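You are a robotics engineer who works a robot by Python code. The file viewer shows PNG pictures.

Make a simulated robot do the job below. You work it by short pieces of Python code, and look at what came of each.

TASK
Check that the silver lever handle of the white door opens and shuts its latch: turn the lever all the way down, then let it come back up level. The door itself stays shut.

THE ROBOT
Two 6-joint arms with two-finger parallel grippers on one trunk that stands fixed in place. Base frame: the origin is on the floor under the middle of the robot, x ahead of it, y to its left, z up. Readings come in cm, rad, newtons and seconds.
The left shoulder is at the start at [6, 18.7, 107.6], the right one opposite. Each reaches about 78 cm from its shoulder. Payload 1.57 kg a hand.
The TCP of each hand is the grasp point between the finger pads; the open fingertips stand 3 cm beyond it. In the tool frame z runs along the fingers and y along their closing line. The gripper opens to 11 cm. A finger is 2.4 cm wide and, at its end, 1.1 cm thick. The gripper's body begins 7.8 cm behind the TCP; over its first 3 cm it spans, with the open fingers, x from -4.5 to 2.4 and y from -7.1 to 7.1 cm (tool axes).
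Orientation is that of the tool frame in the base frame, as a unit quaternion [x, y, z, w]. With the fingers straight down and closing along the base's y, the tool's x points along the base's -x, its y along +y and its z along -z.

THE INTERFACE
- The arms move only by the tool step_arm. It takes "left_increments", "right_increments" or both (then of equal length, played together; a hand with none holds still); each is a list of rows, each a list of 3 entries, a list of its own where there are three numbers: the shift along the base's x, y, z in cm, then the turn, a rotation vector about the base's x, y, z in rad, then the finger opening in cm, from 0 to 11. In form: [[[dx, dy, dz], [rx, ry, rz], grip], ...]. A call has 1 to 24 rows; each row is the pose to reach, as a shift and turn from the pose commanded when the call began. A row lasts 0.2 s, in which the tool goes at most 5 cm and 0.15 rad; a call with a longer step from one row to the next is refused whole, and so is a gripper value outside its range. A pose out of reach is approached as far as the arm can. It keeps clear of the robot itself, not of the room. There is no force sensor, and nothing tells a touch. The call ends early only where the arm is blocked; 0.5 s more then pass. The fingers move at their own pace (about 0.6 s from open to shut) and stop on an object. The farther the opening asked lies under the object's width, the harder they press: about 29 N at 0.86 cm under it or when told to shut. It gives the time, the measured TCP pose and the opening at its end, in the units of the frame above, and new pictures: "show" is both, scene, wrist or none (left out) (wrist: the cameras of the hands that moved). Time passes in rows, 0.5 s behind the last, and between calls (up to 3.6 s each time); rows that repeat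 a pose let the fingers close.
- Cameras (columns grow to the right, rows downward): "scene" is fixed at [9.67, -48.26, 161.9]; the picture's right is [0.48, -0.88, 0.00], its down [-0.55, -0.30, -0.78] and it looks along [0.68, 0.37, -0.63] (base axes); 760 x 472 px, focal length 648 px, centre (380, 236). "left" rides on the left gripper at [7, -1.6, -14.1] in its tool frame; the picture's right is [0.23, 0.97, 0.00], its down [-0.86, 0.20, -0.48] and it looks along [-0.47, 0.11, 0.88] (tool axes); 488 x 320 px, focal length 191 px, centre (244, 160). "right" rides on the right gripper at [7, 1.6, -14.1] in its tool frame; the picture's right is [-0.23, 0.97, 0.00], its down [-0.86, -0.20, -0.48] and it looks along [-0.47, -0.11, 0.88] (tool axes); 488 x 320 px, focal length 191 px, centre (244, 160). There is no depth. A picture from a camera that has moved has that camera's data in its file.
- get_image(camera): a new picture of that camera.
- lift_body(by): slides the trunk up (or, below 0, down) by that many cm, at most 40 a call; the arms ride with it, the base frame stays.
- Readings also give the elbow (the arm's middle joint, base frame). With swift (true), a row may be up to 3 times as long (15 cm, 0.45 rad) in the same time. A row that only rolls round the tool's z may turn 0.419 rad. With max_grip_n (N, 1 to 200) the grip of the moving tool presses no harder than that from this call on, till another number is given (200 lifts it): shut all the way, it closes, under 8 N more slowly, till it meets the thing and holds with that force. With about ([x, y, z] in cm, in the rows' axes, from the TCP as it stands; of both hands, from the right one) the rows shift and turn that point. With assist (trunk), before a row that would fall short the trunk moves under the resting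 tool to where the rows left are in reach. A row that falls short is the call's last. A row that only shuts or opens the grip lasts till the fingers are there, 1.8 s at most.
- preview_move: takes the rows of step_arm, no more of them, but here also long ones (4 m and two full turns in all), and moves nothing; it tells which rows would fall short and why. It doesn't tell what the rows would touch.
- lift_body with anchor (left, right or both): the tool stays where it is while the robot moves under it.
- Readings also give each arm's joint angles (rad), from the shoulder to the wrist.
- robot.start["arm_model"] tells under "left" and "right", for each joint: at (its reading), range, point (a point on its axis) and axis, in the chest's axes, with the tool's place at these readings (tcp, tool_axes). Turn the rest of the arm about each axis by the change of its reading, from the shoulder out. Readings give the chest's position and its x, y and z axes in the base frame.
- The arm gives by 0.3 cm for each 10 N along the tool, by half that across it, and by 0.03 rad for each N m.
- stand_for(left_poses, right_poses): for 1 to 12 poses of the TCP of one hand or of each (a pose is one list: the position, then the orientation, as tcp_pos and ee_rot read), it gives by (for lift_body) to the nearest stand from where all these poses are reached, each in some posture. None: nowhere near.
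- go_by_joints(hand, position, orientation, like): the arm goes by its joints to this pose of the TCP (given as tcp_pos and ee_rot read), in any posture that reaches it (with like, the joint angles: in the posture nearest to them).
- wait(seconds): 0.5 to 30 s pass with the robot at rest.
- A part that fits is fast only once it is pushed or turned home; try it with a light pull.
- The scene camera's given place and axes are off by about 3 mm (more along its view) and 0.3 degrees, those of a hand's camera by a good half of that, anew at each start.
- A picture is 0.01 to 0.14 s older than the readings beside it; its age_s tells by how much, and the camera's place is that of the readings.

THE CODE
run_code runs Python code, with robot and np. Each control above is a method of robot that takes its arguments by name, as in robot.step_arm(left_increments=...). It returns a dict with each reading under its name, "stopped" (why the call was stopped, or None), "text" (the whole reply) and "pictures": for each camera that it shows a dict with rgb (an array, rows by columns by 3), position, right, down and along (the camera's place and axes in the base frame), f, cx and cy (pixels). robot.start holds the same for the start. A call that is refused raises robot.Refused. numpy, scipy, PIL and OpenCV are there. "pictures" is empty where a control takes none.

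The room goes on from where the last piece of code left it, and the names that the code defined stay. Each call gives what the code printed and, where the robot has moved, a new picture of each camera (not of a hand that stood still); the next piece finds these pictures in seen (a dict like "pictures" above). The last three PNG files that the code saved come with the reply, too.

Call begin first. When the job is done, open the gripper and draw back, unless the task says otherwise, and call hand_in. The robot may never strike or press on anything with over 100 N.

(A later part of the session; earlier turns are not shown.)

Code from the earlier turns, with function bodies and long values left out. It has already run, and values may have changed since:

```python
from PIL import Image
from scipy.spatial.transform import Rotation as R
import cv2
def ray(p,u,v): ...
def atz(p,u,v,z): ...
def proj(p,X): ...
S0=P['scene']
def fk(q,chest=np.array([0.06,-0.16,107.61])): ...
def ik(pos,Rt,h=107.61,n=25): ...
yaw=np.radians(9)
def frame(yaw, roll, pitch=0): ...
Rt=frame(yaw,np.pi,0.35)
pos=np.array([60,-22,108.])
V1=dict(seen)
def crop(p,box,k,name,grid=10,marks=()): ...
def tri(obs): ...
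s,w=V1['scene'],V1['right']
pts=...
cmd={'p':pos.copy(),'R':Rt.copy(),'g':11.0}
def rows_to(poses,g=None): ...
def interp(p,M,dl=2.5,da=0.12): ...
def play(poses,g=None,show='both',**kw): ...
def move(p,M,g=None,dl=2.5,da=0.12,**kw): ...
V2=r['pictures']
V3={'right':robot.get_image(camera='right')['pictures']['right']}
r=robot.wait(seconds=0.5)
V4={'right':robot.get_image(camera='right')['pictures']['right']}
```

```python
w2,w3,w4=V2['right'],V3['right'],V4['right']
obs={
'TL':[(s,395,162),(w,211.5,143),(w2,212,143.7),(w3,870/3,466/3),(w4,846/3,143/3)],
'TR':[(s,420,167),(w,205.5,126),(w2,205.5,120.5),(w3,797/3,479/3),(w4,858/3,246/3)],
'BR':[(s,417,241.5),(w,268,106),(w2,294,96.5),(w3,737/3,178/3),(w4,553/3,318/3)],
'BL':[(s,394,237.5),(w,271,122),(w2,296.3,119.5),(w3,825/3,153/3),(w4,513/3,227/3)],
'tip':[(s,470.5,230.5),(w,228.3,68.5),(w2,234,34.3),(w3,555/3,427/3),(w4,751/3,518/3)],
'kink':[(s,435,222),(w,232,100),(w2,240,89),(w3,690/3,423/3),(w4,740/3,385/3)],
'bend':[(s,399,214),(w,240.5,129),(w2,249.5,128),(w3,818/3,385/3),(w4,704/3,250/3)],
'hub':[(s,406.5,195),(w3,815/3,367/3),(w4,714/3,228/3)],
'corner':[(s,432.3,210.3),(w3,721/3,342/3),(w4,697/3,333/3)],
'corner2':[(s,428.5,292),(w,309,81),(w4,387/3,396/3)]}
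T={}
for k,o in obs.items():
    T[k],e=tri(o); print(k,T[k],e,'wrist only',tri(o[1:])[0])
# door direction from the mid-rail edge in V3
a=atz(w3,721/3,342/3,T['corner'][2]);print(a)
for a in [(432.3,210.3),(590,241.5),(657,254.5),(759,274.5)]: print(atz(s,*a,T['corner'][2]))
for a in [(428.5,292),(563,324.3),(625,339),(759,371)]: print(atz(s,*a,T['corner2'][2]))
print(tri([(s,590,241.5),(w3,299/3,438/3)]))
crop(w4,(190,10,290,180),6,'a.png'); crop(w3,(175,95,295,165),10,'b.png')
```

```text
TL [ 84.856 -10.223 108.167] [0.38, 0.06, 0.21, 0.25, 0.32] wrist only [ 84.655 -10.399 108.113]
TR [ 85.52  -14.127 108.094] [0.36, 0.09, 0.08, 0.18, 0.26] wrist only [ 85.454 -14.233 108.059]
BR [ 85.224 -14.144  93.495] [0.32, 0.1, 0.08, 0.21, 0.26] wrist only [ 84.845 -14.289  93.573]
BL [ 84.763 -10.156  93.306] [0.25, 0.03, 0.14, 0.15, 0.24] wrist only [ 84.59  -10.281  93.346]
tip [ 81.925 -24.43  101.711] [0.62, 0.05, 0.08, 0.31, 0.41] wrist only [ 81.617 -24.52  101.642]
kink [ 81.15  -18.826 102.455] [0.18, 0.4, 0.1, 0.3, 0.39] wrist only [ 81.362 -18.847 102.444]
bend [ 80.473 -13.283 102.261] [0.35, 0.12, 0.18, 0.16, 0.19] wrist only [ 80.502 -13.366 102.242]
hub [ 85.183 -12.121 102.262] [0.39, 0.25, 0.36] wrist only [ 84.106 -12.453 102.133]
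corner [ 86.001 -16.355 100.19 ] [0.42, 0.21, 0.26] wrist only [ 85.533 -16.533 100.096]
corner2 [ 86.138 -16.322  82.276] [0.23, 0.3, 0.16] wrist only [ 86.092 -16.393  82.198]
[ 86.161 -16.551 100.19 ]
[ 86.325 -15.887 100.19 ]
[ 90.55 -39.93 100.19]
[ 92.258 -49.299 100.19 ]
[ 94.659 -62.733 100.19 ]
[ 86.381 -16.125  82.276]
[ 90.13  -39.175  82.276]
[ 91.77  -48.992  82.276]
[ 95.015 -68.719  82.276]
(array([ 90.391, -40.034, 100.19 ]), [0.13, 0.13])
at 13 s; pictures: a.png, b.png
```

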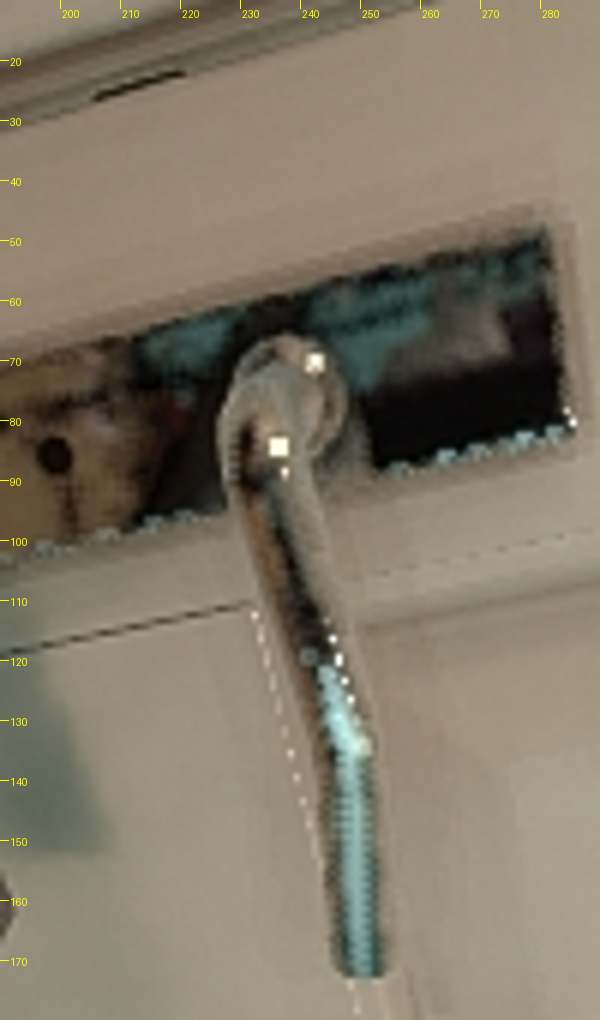

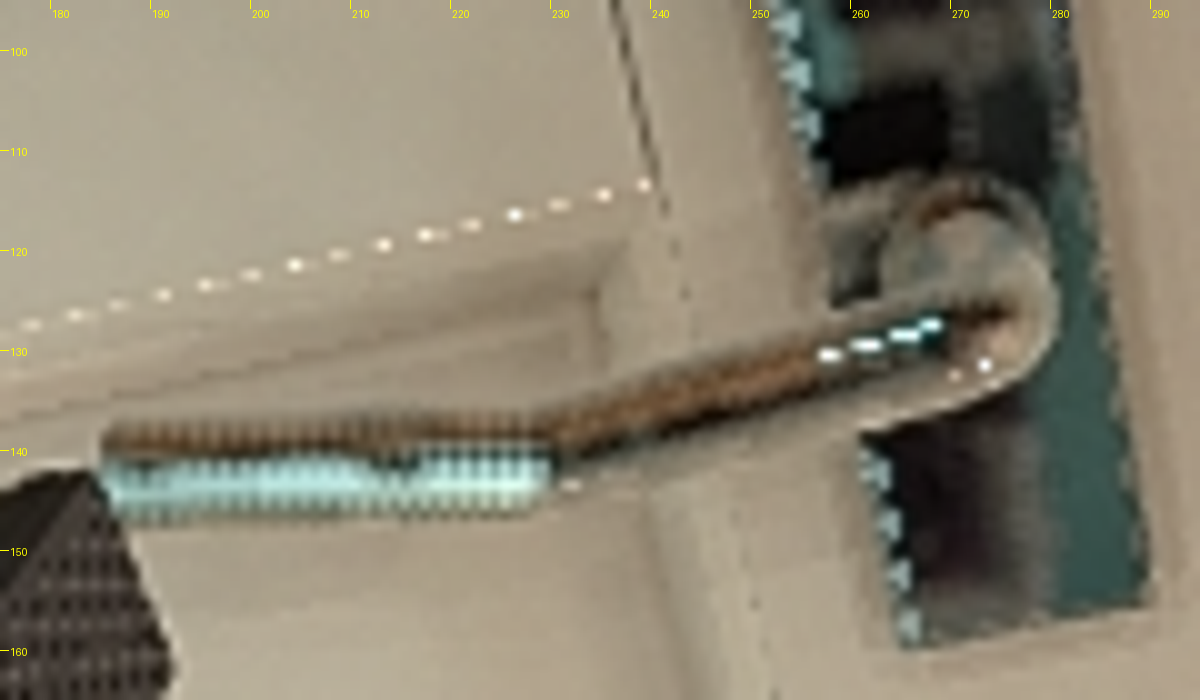

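```python
yaw=np.radians(9.8)
N=np.array([np.cos(yaw),np.sin(yaw),0]); RR=np.array([np.sin(yaw),-np.cos(yaw),0]); UP=np.array([0,0,1.])
O=np.array([85.0,-12.28,102.25])
def D(X): d=np.array(X)-O; return np.array([d@N,d@RR,d@UP])
for k in T: print(k,D(T[k]))
roll0=0.12
def pose(th,n=-5.6,r=8.6,z=-0.2):
    Q=R.from_rotvec(N*th).as_matrix()
    return O+Q@(N*n+RR*r+UP*z), Q@frame(yaw,roll0)
for d in (0,30,45,60,70):
    print(d,pose(np.radians(d))[0],[x for x in ik(*pose(np.radians(d)),107.6,12) if abs(x[3])<1.5])
r=move(*pose(0,n=-10.5),g=5.0,dl=1.5)
print(robot.preview_move(right_increments=rows_to([pose(0)]+[pose(np.radians(d)) for d in range(5,75,5)]))['text'])
```

```text
TL [ 0.208 -2.051  5.917]
TR [0.198 1.908 5.844]
BR [-0.096  1.875 -8.755]
BL [ 0.128 -2.134 -8.944]
tip [-5.098 11.449 -0.539]
kink [-4.908  5.795  0.205]
bend [-4.631  0.218  0.011]
hub [ 0.207 -0.125  0.012]
corner [ 0.293  4.186 -2.06 ]
corner2 [  0.433   4.177 -19.974]
0 [ 80.946 -21.708 102.05 ] [array([ 0.137,  1.29 ,  0.834, -0.545, -0.624,  2.149])]
30 [ 80.732 -20.474  97.777] []
45 [ 80.493 -19.086  96.027] []
60 [ 80.184 -17.3    94.702] []
70 [ 79.95  -15.946  94.1  ] []
t 14.0 stopped None tcp [76.22, -22.64, 101.85] err [ 0.103 -0.098 -0.2  ] [0.002 0.002 0.004] g 4.96 q [0.173, 1.089, 0.0, 1.286, -0.464, -0.86, 2.009]
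right hand would fall short: row 14, 15 (row 14: joint 6 at its end (1 is at the shoulder); short by 0.3 cm and 0.052 rad; another posture of the arm reaches the last pose; with assist the robot looks for a place from which the rows are in reach)
at 14 s; pictures: scene, right
```

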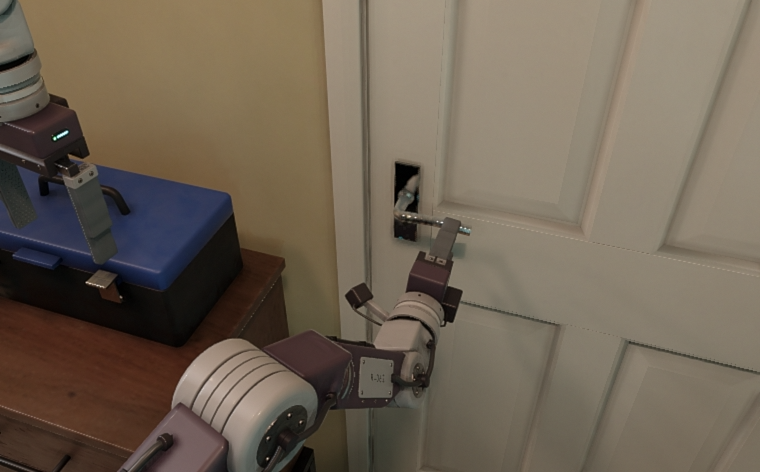

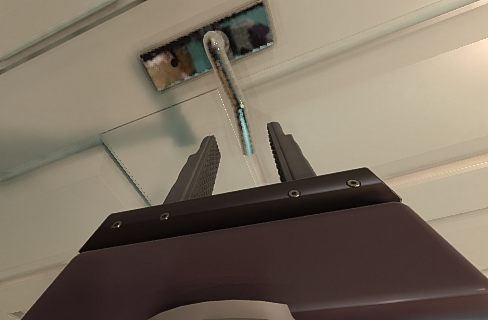

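```python
V5=dict(seen)
r=move(*pose(0),g=5.0,dl=0.8); r=robot.wait(seconds=1.0); print(r['text'])
V6={'right':robot.get_image(camera='right')['pictures']['right'],'scene':robot.get_image(camera='scene')['pictures']['scene']}
crop(V6['right'],(100,0,340,200),5,'a.png',grid=20,marks=[T['tip'],T['kink'],T['bend'],O,np.array(r['right_tcp_pos'])])
crop(V6['scene'],(370,150,520,300),6,'b.png')
```

```text
t 15.8 stopped None tcp [80.92, -21.68, 101.87] err [-0.026  0.028 -0.18 ] [0.    0.002 0.003] g 4.96 q [0.14, 1.274, 0.0, 0.866, -0.541, -0.641, 2.142]
time: 16.8
left_tcp_pos: [40.42, 6.19, 121.51]
left_ee_rot: [0.0, 1.0, 0.001, -0.001]
left_grip_width: 11.0
left_joint angles: [-0.353, 0.429, 0.0, 0.702, 0.0, 2.011, 0.353]
left_elbow: [19.98, 13.51, 132.17]
right_tcp_pos: [80.9, -21.69, 101.88]
right_ee_rot: [0.487, 0.514, 0.568, 0.421]
right_grip_width: 4.96
right_joint angles: [0.14, 1.274, 0.0, 0.866, -0.539, -0.641, 2.14]
right_elbow: [34.24, -22.73, 112.94]
trunk travel left (down, up): [-60.4, 38.6]
chest position: [0.24, -0.06, 107.55]
chest axes: [[1.0, 0.0, -0.002], [0.0, 1.0, 0.0006], [0.002, -0.0006, 1.0]]
at 17 s; pictures: scene, right, a.png, b.png
```

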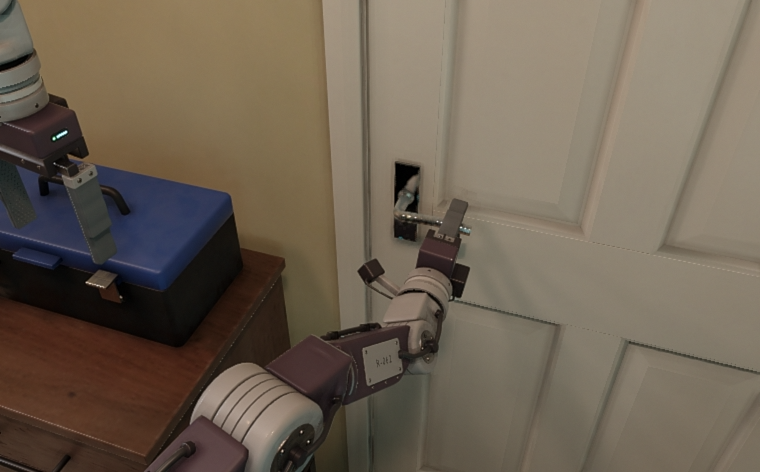

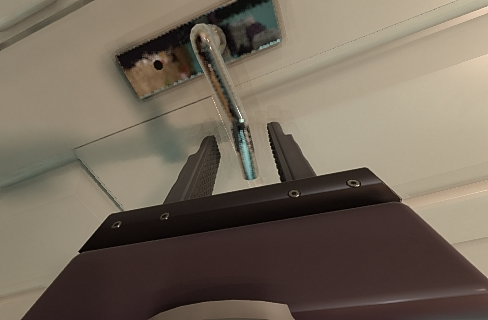

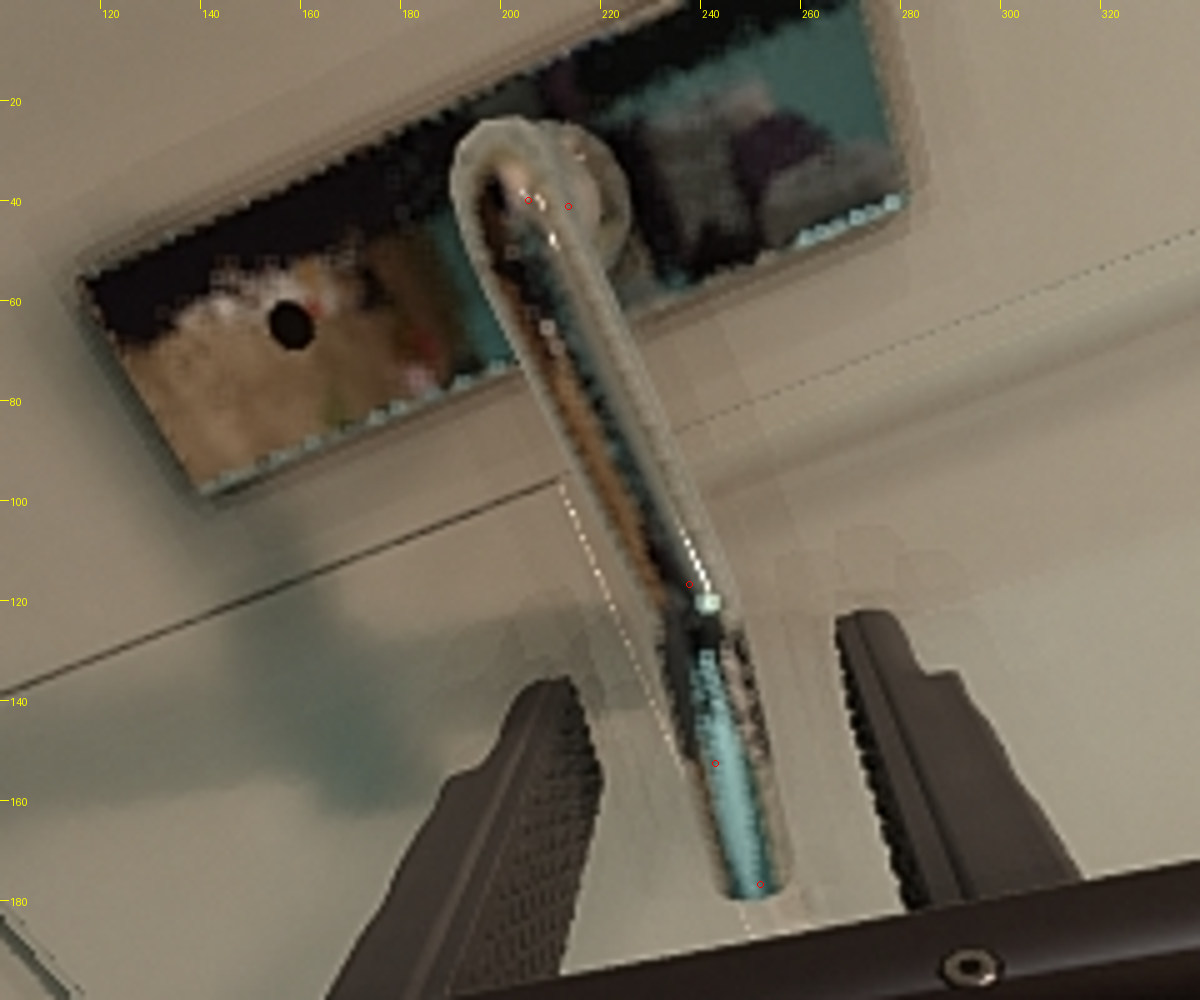

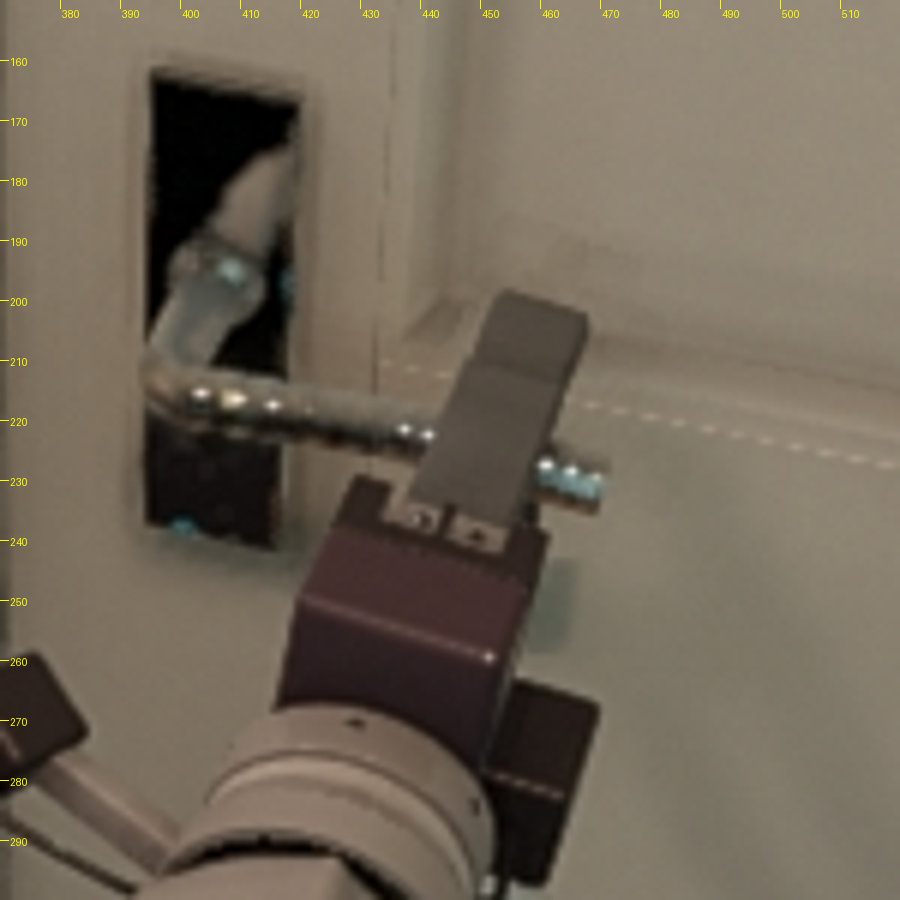

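```python
def pose2(th,**k):
    p,M=pose(th,**k); return p+UP*0.15,M
r=play([pose2(0)]*3,g=2.4,show='none')
r=play([pose2(0)]*6,g=0.0,max_grip_n=15)
r=robot.wait(seconds=0.7); print(r['text'])
V7={'right':robot.get_image(camera='right')['pictures']['right'],'scene':robot.get_image(camera='scene')['pictures']['scene']}
crop(V7['right'],(100,0,340,200),5,'a.png',grid=20,marks=[T['tip'],T['kink'],T['bend'],O,np.array(r['right_tcp_pos'])])
```

```text
t 17.5 stopped None tcp [80.88, -21.76, 102.0] err [-0.066 -0.052 -0.2  ] [0.001 0.003 0.001] g 2.37 q [0.14, 1.269, 0.0, 0.867, -0.543, -0.637, 2.143]
t 19.5 stopped None tcp [80.89, -21.8, 102.04] err [-0.056 -0.092 -0.16 ] [ 0.008  0.004 -0.   ] g 1.59 q [0.14, 1.271, 0.0, 0.864, -0.545, -0.634, 2.155]
time: 20.2
left_tcp_pos: [40.4, 6.19, 121.52]
left_ee_rot: [0.0, 1.0, 0.001, -0.001]
left_grip_width: 11.0
left_joint angles: [-0.353, 0.431, 0.0, 0.7, 0.0, 2.011, 0.353]
left_elbow: [19.98, 13.51, 132.17]
right_tcp_pos: [80.89, -21.8, 102.04]
right_ee_rot: [0.49, 0.511, 0.568, 0.419]
right_grip_width: 1.59
right_joint angles: [0.14, 1.271, 0.0, 0.864, -0.545, -0.634, 2.155]
right_elbow: [34.07, -22.77, 112.92]
trunk travel left (down, up): [-60.4, 38.6]
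chest position: [0.19, -0.07, 107.55]
chest axes: [[1.0, 0.0, -0.0016], [0.0, 1.0, 0.0007], [0.0016, -0.0007, 1.0]]
at 20 s; pictures: scene, right, a.png
```

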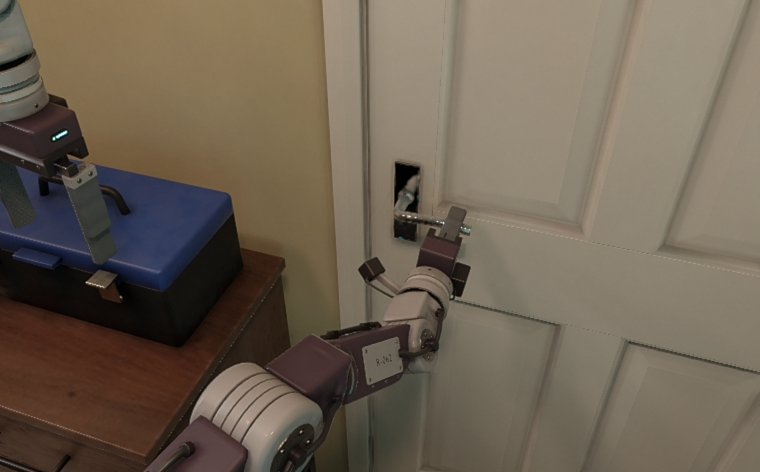

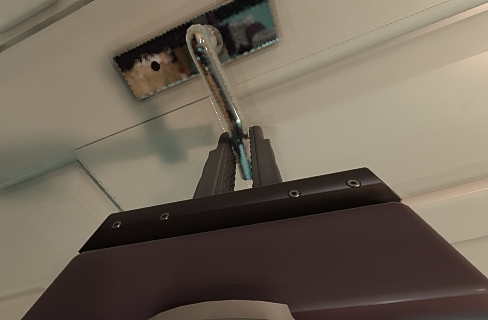

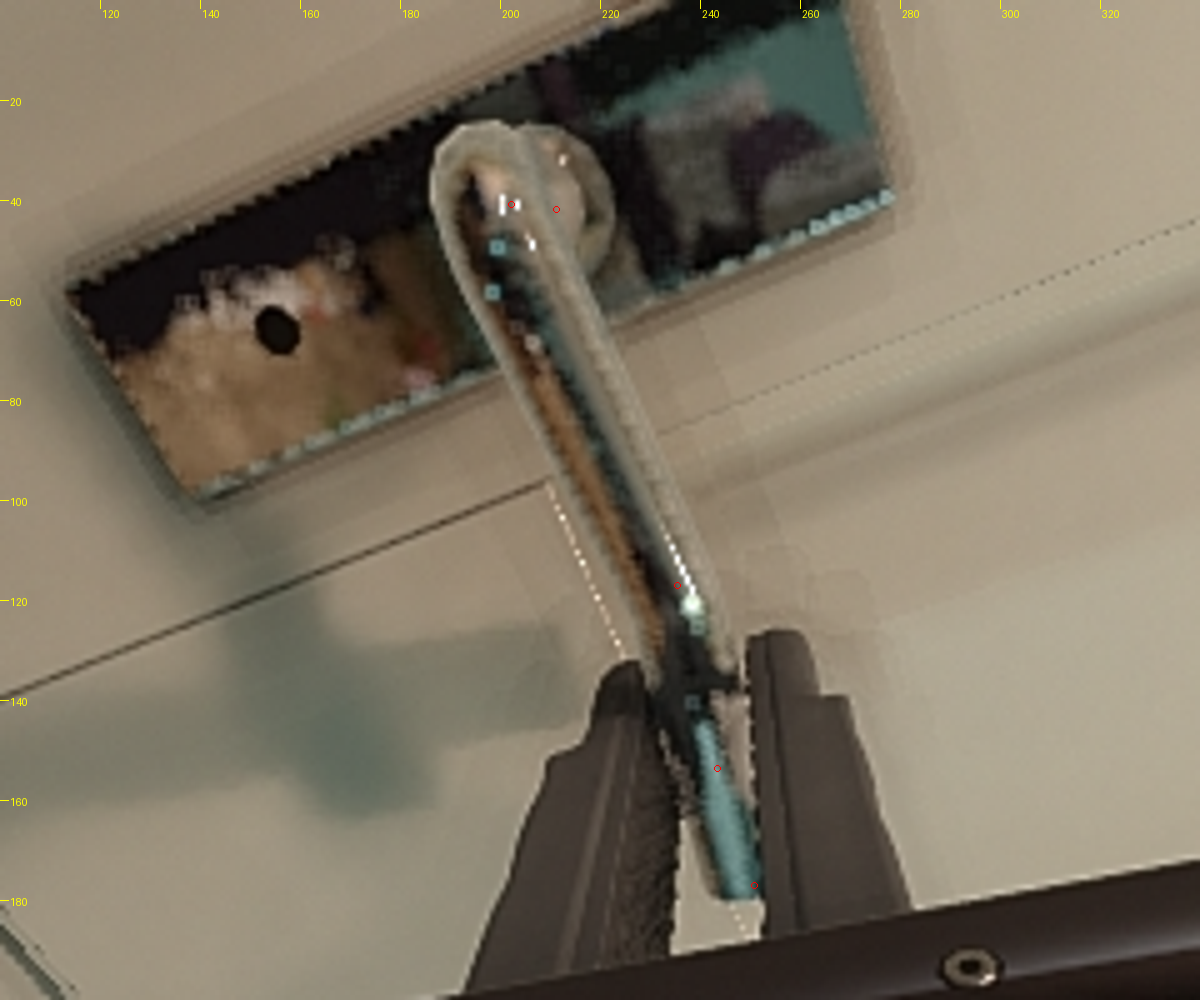

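```python
P0=D(r['right_tcp_pos']); a0=np.arctan2(-P0[2],P0[1]); R0=R.from_quat(r['right_ee_rot']).as_matrix()
st={'th':0.0}; log=[]
def turn(deg,show='none',rate=1.5,g=None):
    n=max(1,int(np.ceil(abs(deg-st['th'])/rate)))
    ps=[pose2(np.radians(st['th']+(deg-st['th'])*k/n)) for k in range(1,n+1)]
    ps+= [ps[-1]]
    r=robot.step_arm(right_increments=rows_to(ps,g),show=show)
    cmd['p'],cmd['R']=ps[-1][0].copy(),ps[-1][1].copy(); st['th']=deg
    if g is not None: cmd['g']=g
    d=D(r['right_tcp_pos']); a=np.degrees(np.arctan2(-d[2],d[1])-a0)
    rv=R.from_matrix(R.from_quat(r['right_ee_rot']).as_matrix()@R0.T).as_rotvec()
    lag=np.radians(deg-a)*8.6
    print(f"cmd {deg:.1f} pos-angle {a:.1f} roll {np.degrees(rv@N):.1f} lag {lag:.2f} dn {d[0]-P0[0]:.2f} dr {np.hypot(d[1],d[2])-np.hypot(P0[1],P0[2]):.2f} tilt {rv-N*(rv@N)} g {r['right_grip_width']} stop {r['stopped']} chest {r['chest position']}")
    log.append((deg,a,lag)); r['lag']=lag
    return r
for d in (3,6,9,12,15,18,21,24):
    r=turn(d)
    if r['lag']>0.5 or r['stopped']: break
```

```text
cmd 3.0 pos-angle 1.6 roll 2.5 lag 0.21 dn 0.12 dr 0.01 tilt [ 0.    -0.003  0.001] g 1.58 stop None chest [0.16, -0.07, 107.55]
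cmd 6.0 pos-angle 4.2 roll 5.2 lag 0.28 dn -0.07 dr 0.11 tilt [ 0.    -0.001 -0.001] g 1.58 stop None chest [0.18, -0.11, 107.5]
cmd 9.0 pos-angle 7.5 roll 8.6 lag 0.22 dn -0.03 dr 0.03 tilt [ 0.001 -0.004 -0.   ] g 1.58 stop None chest [0.23, -0.17, 107.46]
cmd 12.0 pos-angle 10.5 roll 11.6 lag 0.23 dn 0.03 dr 0.06 tilt [ 0.001 -0.004 -0.004] g 1.58 stop None chest [0.23, -0.28, 107.57]
cmd 15.0 pos-angle 13.9 roll 14.9 lag 0.16 dn -0.01 dr 0.11 tilt [ 0.    -0.003 -0.003] g 1.58 stop None chest [0.2, -0.29, 107.57]
cmd 18.0 pos-angle 17.0 roll 17.6 lag 0.16 dn 0.07 dr 0.12 tilt [ 0.001 -0.005 -0.   ] g 1.58 stop None chest [0.09, -0.2, 107.57]
cmd 21.0 pos-angle 19.9 roll 20.8 lag 0.16 dn -0.01 dr 0.20 tilt [ 0.001 -0.007 -0.003] g 1.58 stop None chest [0.23, -0.17, 107.6]
cmd 24.0 pos-angle 22.8 roll 23.7 lag 0.17 dn 0.03 dr 0.04 tilt [ 0.001 -0.006 -0.005] g 1.58 stop None chest [0.24, -0.1, 107.43]
at 27 s; pictures: scene, right
```

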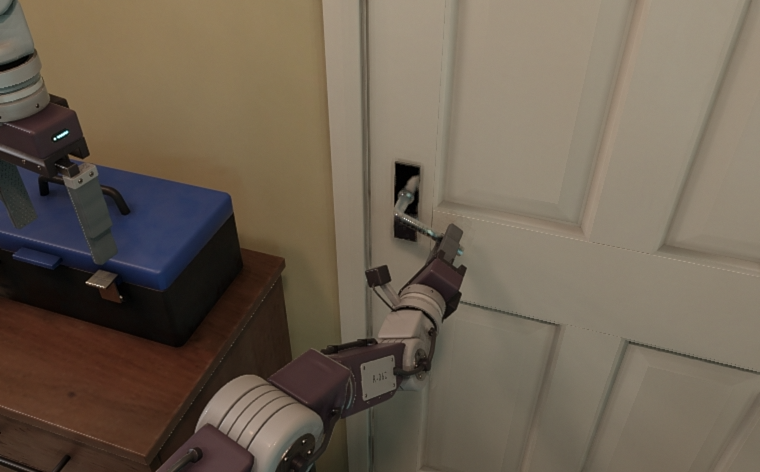

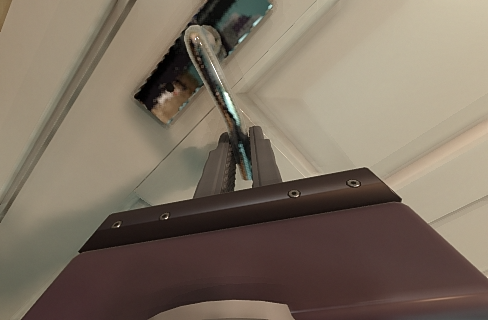

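```python
V8=dict(seen)
for d in range(26,52,2):
    r=turn(d,rate=1.0)
    if r['lag']>0.42 or r['stopped'] or r['right_grip_width']>1.75: break
```

```text
cmd 26.0 pos-angle 24.5 roll 25.6 lag 0.23 dn -0.02 dr 0.00 tilt [ 0.001 -0.005 -0.005] g 1.58 stop None chest [0.24, -0.2, 107.52]
cmd 28.0 pos-angle 26.8 roll 27.3 lag 0.18 dn 0.03 dr 0.03 tilt [ 0.001 -0.006 -0.004] g 1.58 stop None chest [0.28, -0.2, 107.51]
cmd 30.0 pos-angle 28.5 roll 29.2 lag 0.23 dn 0.01 dr 0.08 tilt [ 0.001 -0.004 -0.005] g 1.58 stop None chest [0.26, -0.2, 107.51]
cmd 32.0 pos-angle 29.7 roll 31.3 lag 0.34 dn -0.00 dr 0.12 tilt [ 0.001 -0.007 -0.006] g 1.58 stop None chest [0.28, -0.2, 107.51]
cmd 34.0 pos-angle 32.8 roll 33.6 lag 0.17 dn -0.04 dr 0.15 tilt [ 0.001 -0.006 -0.004] g 1.58 stop None chest [0.25, -0.21, 107.51]
cmd 36.0 pos-angle 34.8 roll 35.3 lag 0.18 dn 0.07 dr 0.17 tilt [ 0.001 -0.006 -0.007] g 1.58 stop None chest [0.26, -0.21, 107.5]
cmd 38.0 pos-angle 36.1 roll 37.2 lag 0.29 dn -0.06 dr 0.21 tilt [ 0.    -0.002 -0.005] g 1.58 stop None chest [0.29, -0.19, 107.5]
cmd 40.0 pos-angle 38.8 roll 39.6 lag 0.18 dn -0.03 dr 0.02 tilt [ 0.    -0.003 -0.008] g 1.58 stop None chest [0.28, -0.21, 107.5]
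cmd 42.0 pos-angle 41.3 roll 41.1 lag 0.11 dn 0.01 dr 0.08 tilt [ 0.    -0.003 -0.007] g 1.58 stop None chest [0.23, -0.2, 107.51]
cmd 44.0 pos-angle 41.3 roll 42.6 lag 0.41 dn -0.03 dr 0.07 tilt [ 0.001 -0.005 -0.002] g 1.65 stop None chest [0.25, -0.2, 107.66]
cmd 46.0 pos-angle 40.0 roll 45.0 lag 0.89 dn 0.15 dr 0.11 tilt [ 0.002 -0.014 -0.007] g 1.74 stop None chest [0.2, -0.29, 107.63]
at 35 s; pictures: scene, right
```

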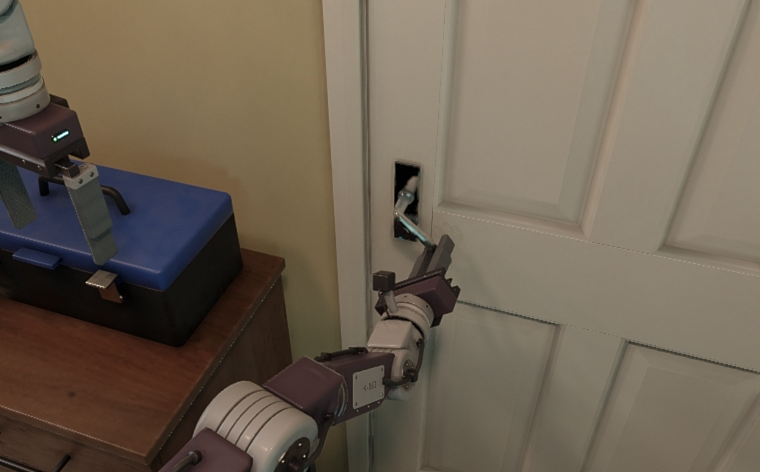

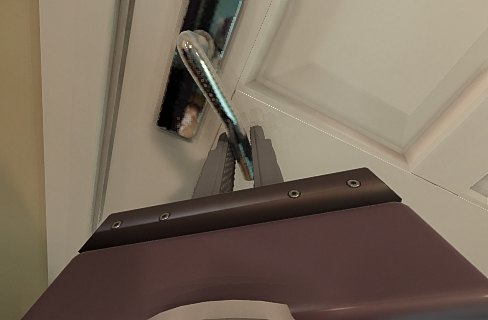

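```python
V9=dict(seen)
r=turn(43,rate=1.0,show='both'); V10=r['pictures']
def onplane(p,u,v,n):
    o,d=ray(p,u,v); t=((O+N*n-o)@N)/(d@N); return D(o+t*d)
def rot(X,deg): return O+R.from_rotvec(N*np.radians(deg)).as_matrix()@(X-O)
mk=[rot(T[k],a) for k in ('tip','kink') for a in (35,40,45)]+[T[k] for k in ('TL','TR','BL','BR','corner','bend')]
crop(V9['right'],(90,0,330,200),5,'a.png',grid=20,marks=mk)
crop(V10['right'],(90,0,330,200),5,'b.png',grid=20,marks=mk)
crop(V10['scene'],(350,150,500,300),6,'c.png',marks=mk)
```

```text
cmd 43.0 pos-angle 40.0 roll 42.1 lag 0.46 dn 0.14 dr 0.14 tilt [ 0.001 -0.006 -0.008] g 1.61 stop None chest [0.25, -0.16, 107.49]
at 37 s; pictures: scene, a.png, b.png, c.png
```

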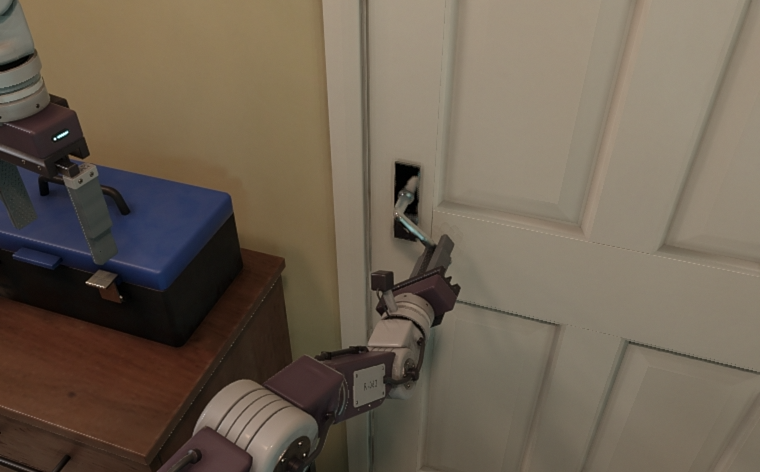

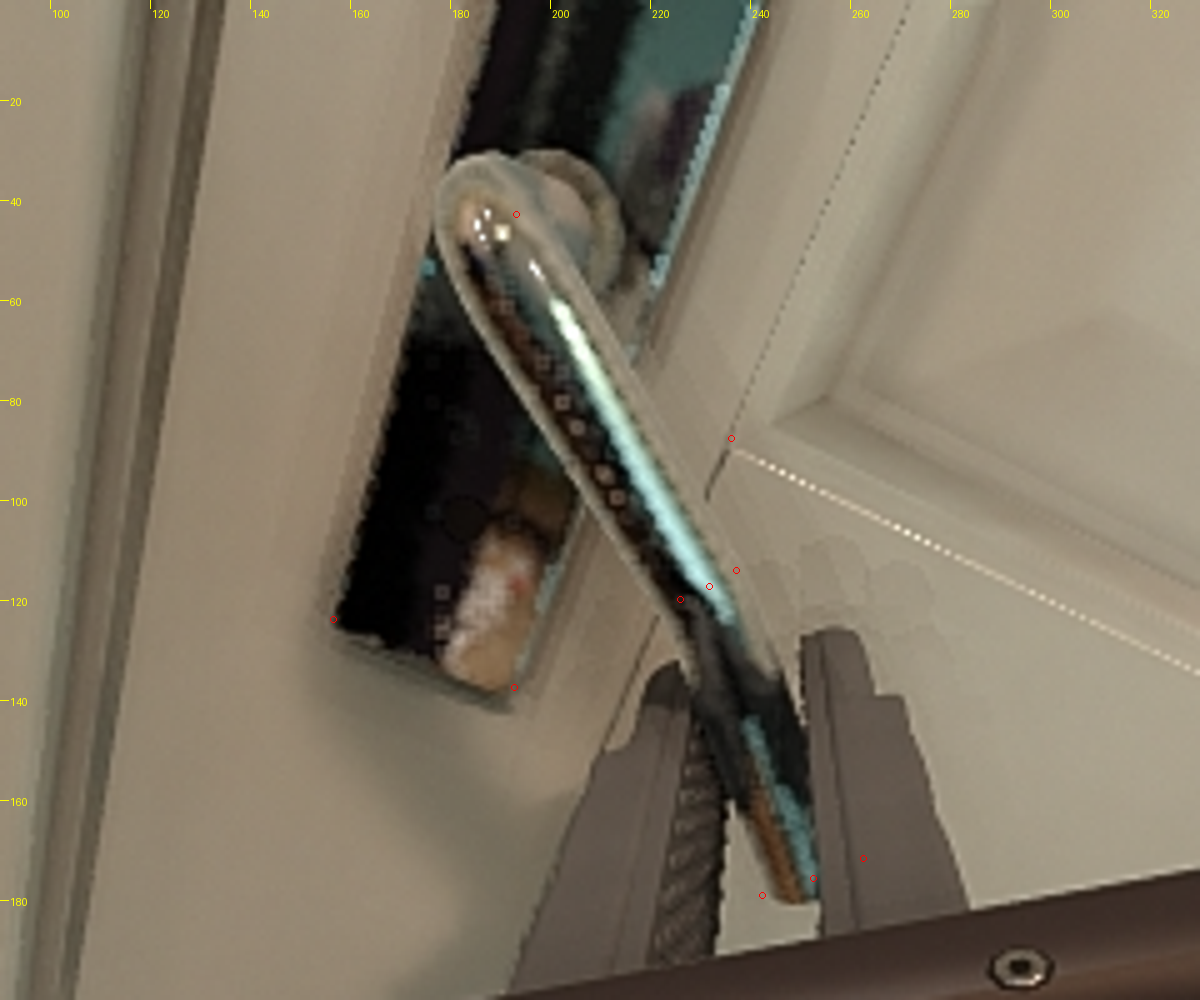

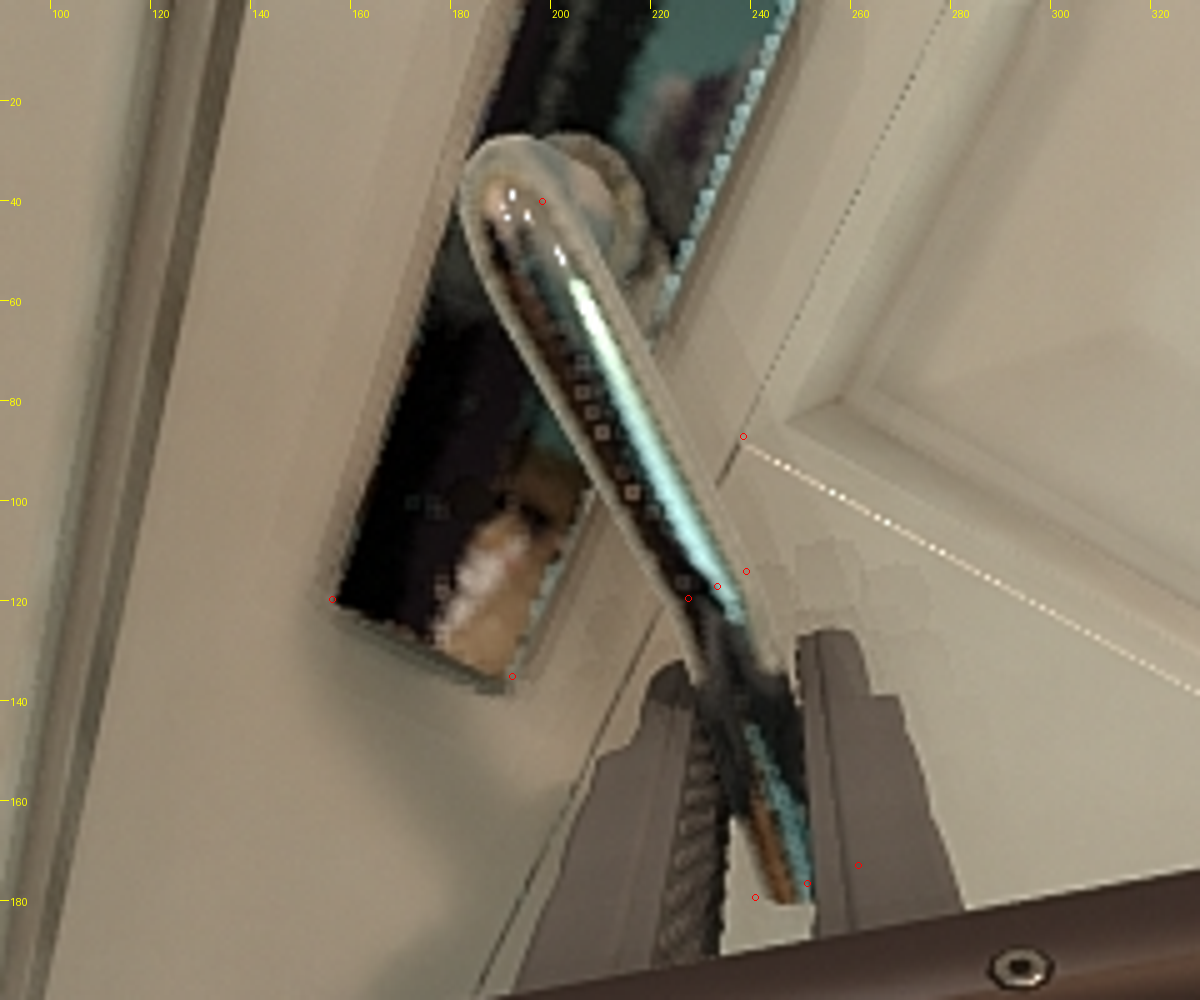

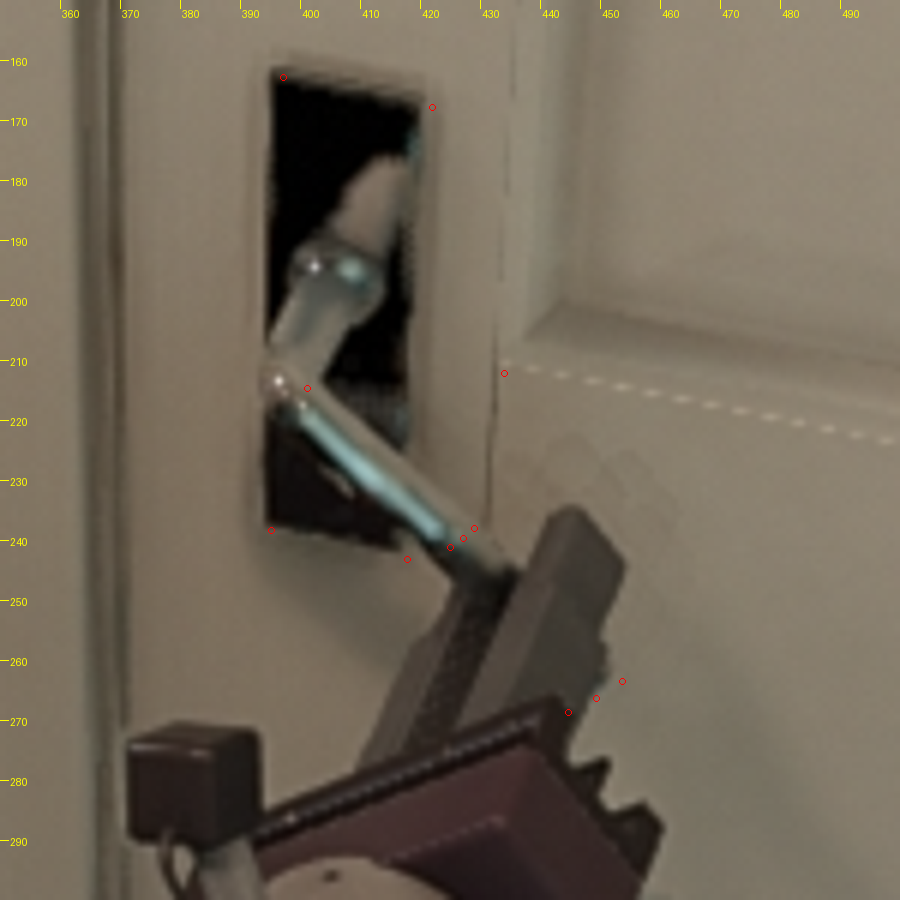

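```python
for d in (34,24,14,7,2):
    r=turn(d,rate=1.5)
    if abs(r['lag'])>0.6 or r['stopped']: print('halt'); break
else:
    r=play([pose2(np.radians(2))]*5,g=5.0)
    V11=r['pictures']
    crop(V11['scene'],(350,150,500,300),6,'c.png',marks=[T['tip'],T['kink']])
```

```text
cmd 34.0 pos-angle 32.3 roll 33.6 lag 0.25 dn 0.12 dr 0.07 tilt [ 0.    -0.001 -0.005] g 1.58 stop None chest [0.28, -0.14, 107.5]
cmd 24.0 pos-angle 22.3 roll 23.7 lag 0.25 dn 0.20 dr 0.07 tilt [ 0.001 -0.005 -0.006] g 1.58 stop None chest [0.24, -0.13, 107.49]
cmd 14.0 pos-angle 13.5 roll 13.8 lag 0.07 dn 0.13 dr 0.07 tilt [ 0.001 -0.005 -0.005] g 1.58 stop None chest [0.21, 0.01, 107.71]
cmd 7.0 pos-angle 5.1 roll 6.5 lag 0.29 dn 0.08 dr 0.02 tilt [ 0.    -0.002 -0.005] g 1.58 stop None chest [0.13, -0.07, 107.64]
cmd 2.0 pos-angle 1.1 roll 1.8 lag 0.14 dn 0.06 dr -0.05 tilt [ 0.    -0.    -0.004] g 1.58 stop None chest [0.18, -0.05, 107.64]
t 45.3 stopped None tcp [80.93, -21.78, 101.84] err [-0.013 -0.084 -0.06 ] [-0.001  0.    -0.005] g 4.98 q [0.138, 1.274, 0.0, 0.867, -0.527, -0.641, 2.161]
at 45 s; pictures: scene, right, c.png
```

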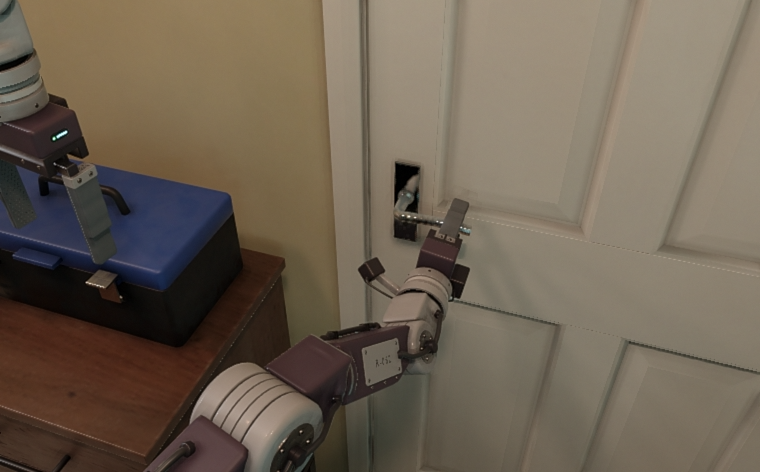

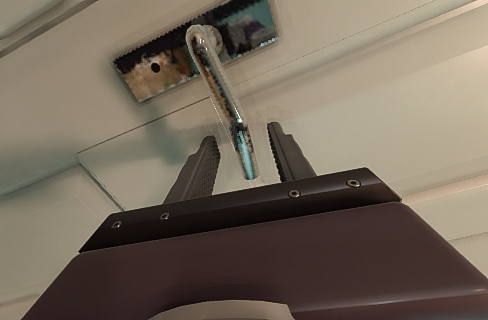

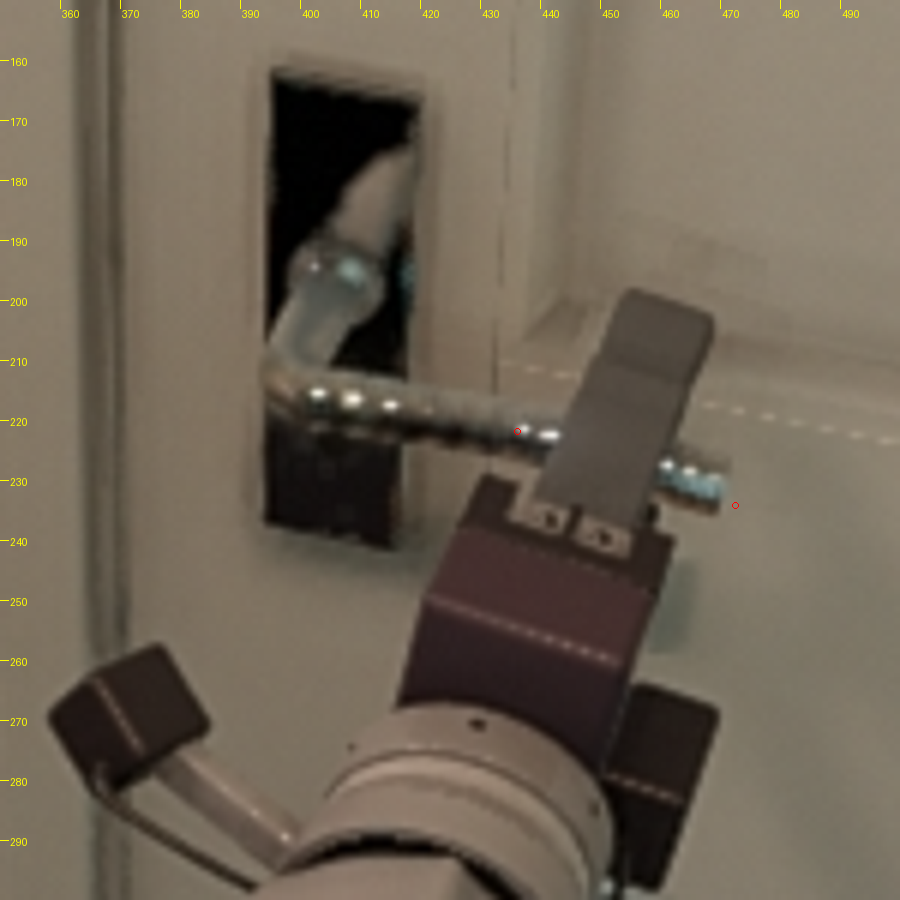

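```python
r=move(*pose2(np.radians(2),n=-11.5),g=5.0,dl=1.2,show='none')
r=move([73,-19,103],frame(np.radians(9),0,0.1),g=11.0,dl=1.5,show='none'); robot.wait(seconds=0.5)
w12=robot.get_image(camera='right')['pictures']['right']
r=move([60,-24,108],frame(np.radians(9),0,0.35),g=11.0,dl=2); robot.wait(seconds=1.0)
sE=robot.get_image(camera='scene')['pictures']['scene']
Image.fromarray(np.hstack([w4['rgb'][0:190,170:300],w12['rgb'][0:190,170:300]])).resize((1300,950),Image.BICUBIC).save('a.png')
Image.fromarray(np.hstack([S0['rgb'][140:260,355:485],sE['rgb'][140:260,355:485]])).resize((1560,720),Image.BICUBIC).save('b.png')
g=lambda p,b: cv2.cvtColor(p['rgb'],cv2.COLOR_RGB2GRAY)[b[1]:b[3],b[0]:b[2]].astype(np.float32)
for nm,b in (('lever tip',(440,215,485,245)),('plate',(388,152,428,185)),('door',(500,150,740,400))):
    print(nm,cv2.phaseCorrelate(g(S0,b),g(sE,b),cv2.createHanningWindow((b[2]-b[0],b[3]-b[1]),cv2.CV_32F)))
```

```text
t 46.8 stopped None tcp [75.1, -22.57, 101.78] err [-0.03  0.13 -0.12] [-0.001  0.    -0.005] g 4.98 q [0.173, 1.061, 0.0, 1.36, -0.438, -0.901, 2.007]
t 48.0 stopped None tcp [72.94, -18.97, 102.99] err [-0.06  0.03 -0.01] [0.002 0.004 0.001] g 10.99 q [0.093, 0.897, 0.0, 1.552, -0.349, -0.806, 1.794]
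t 50.6 stopped None tcp [60.0, -23.99, 108.07] err [0.   0.01 0.07] [ 0.002  0.004 -0.002] g 10.99 q [0.272, 0.367, 0.0, 2.051, -0.759, -0.602, 2.08]
lever tip ((0.37355581351535605, 0.21084371054515572), 0.9693219831254747)
plate ((0.07904450347878011, 0.010751095033889158), 0.9945381879806519)
door ((-0.12868039891490923, -0.007645455605100437), 0.9603346655209859)
at 52 s; pictures: scene, right, a.png, b.png
```

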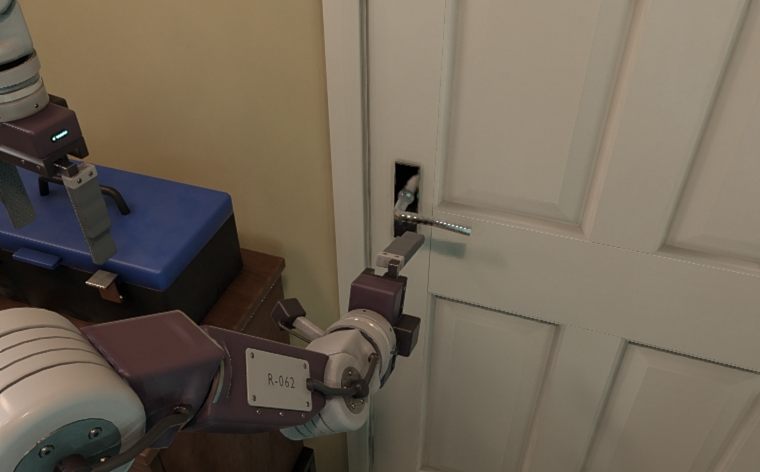

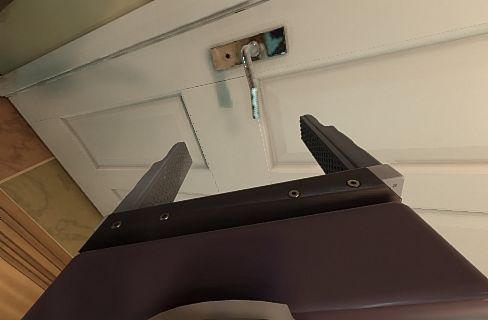

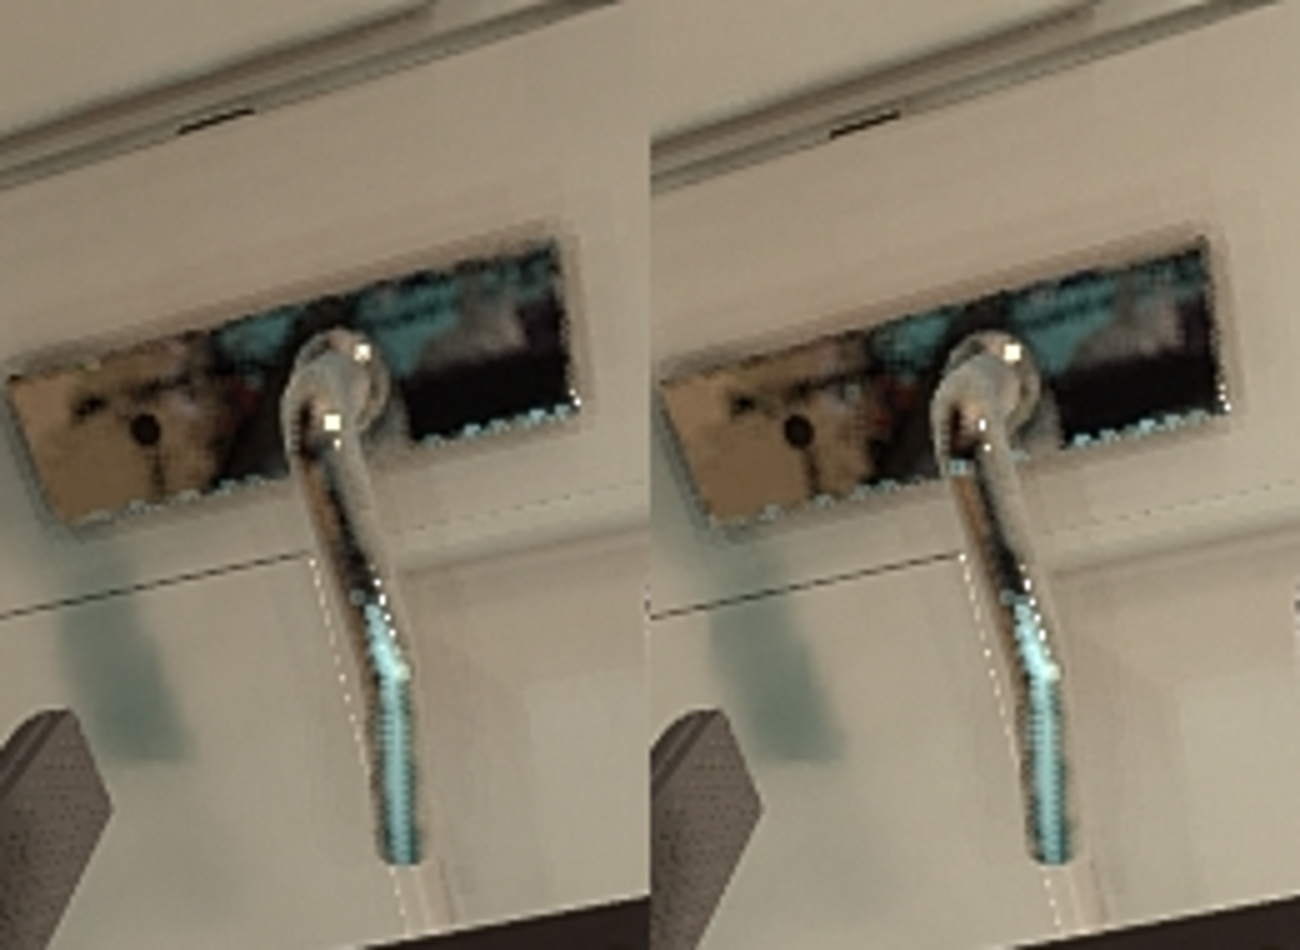

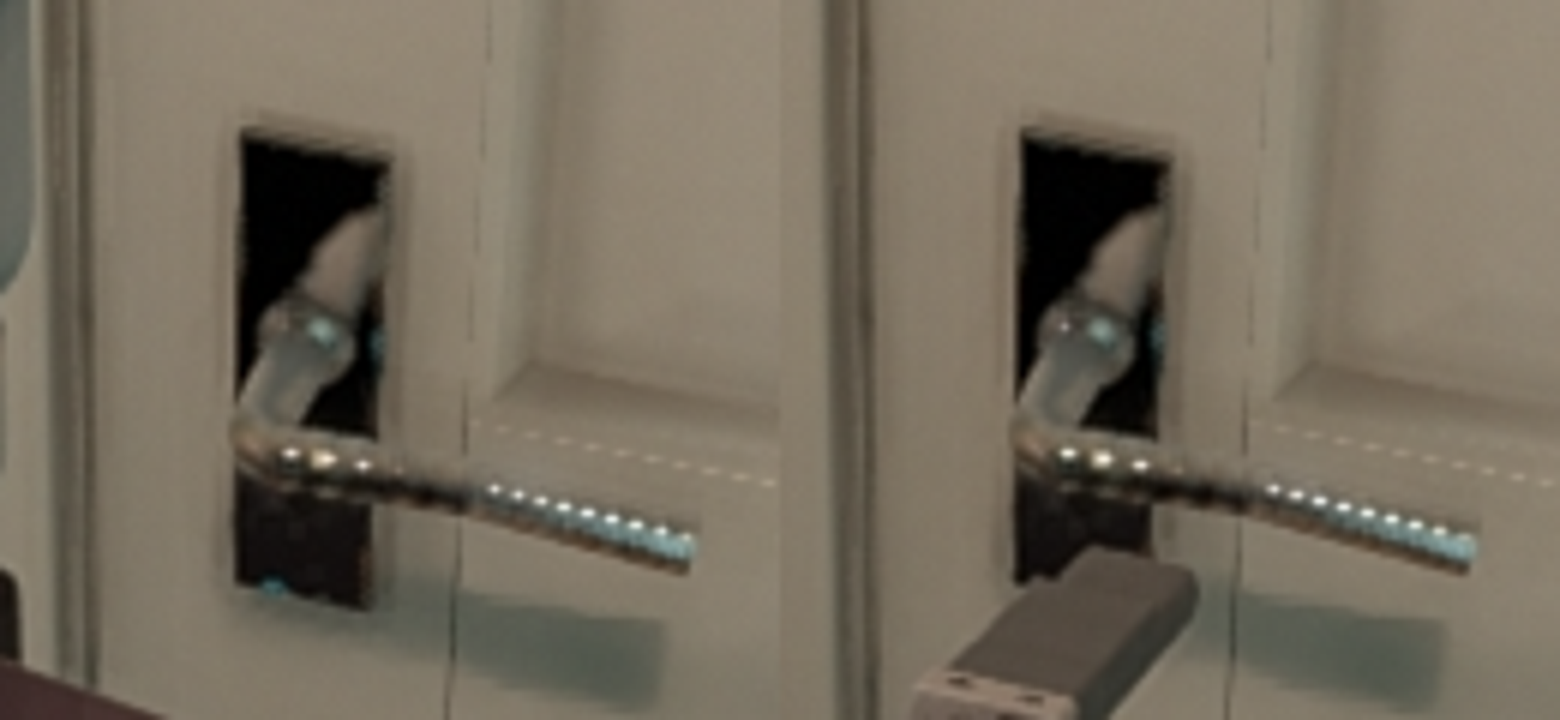

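Request:
hand_in()

```text
Handed in.
```

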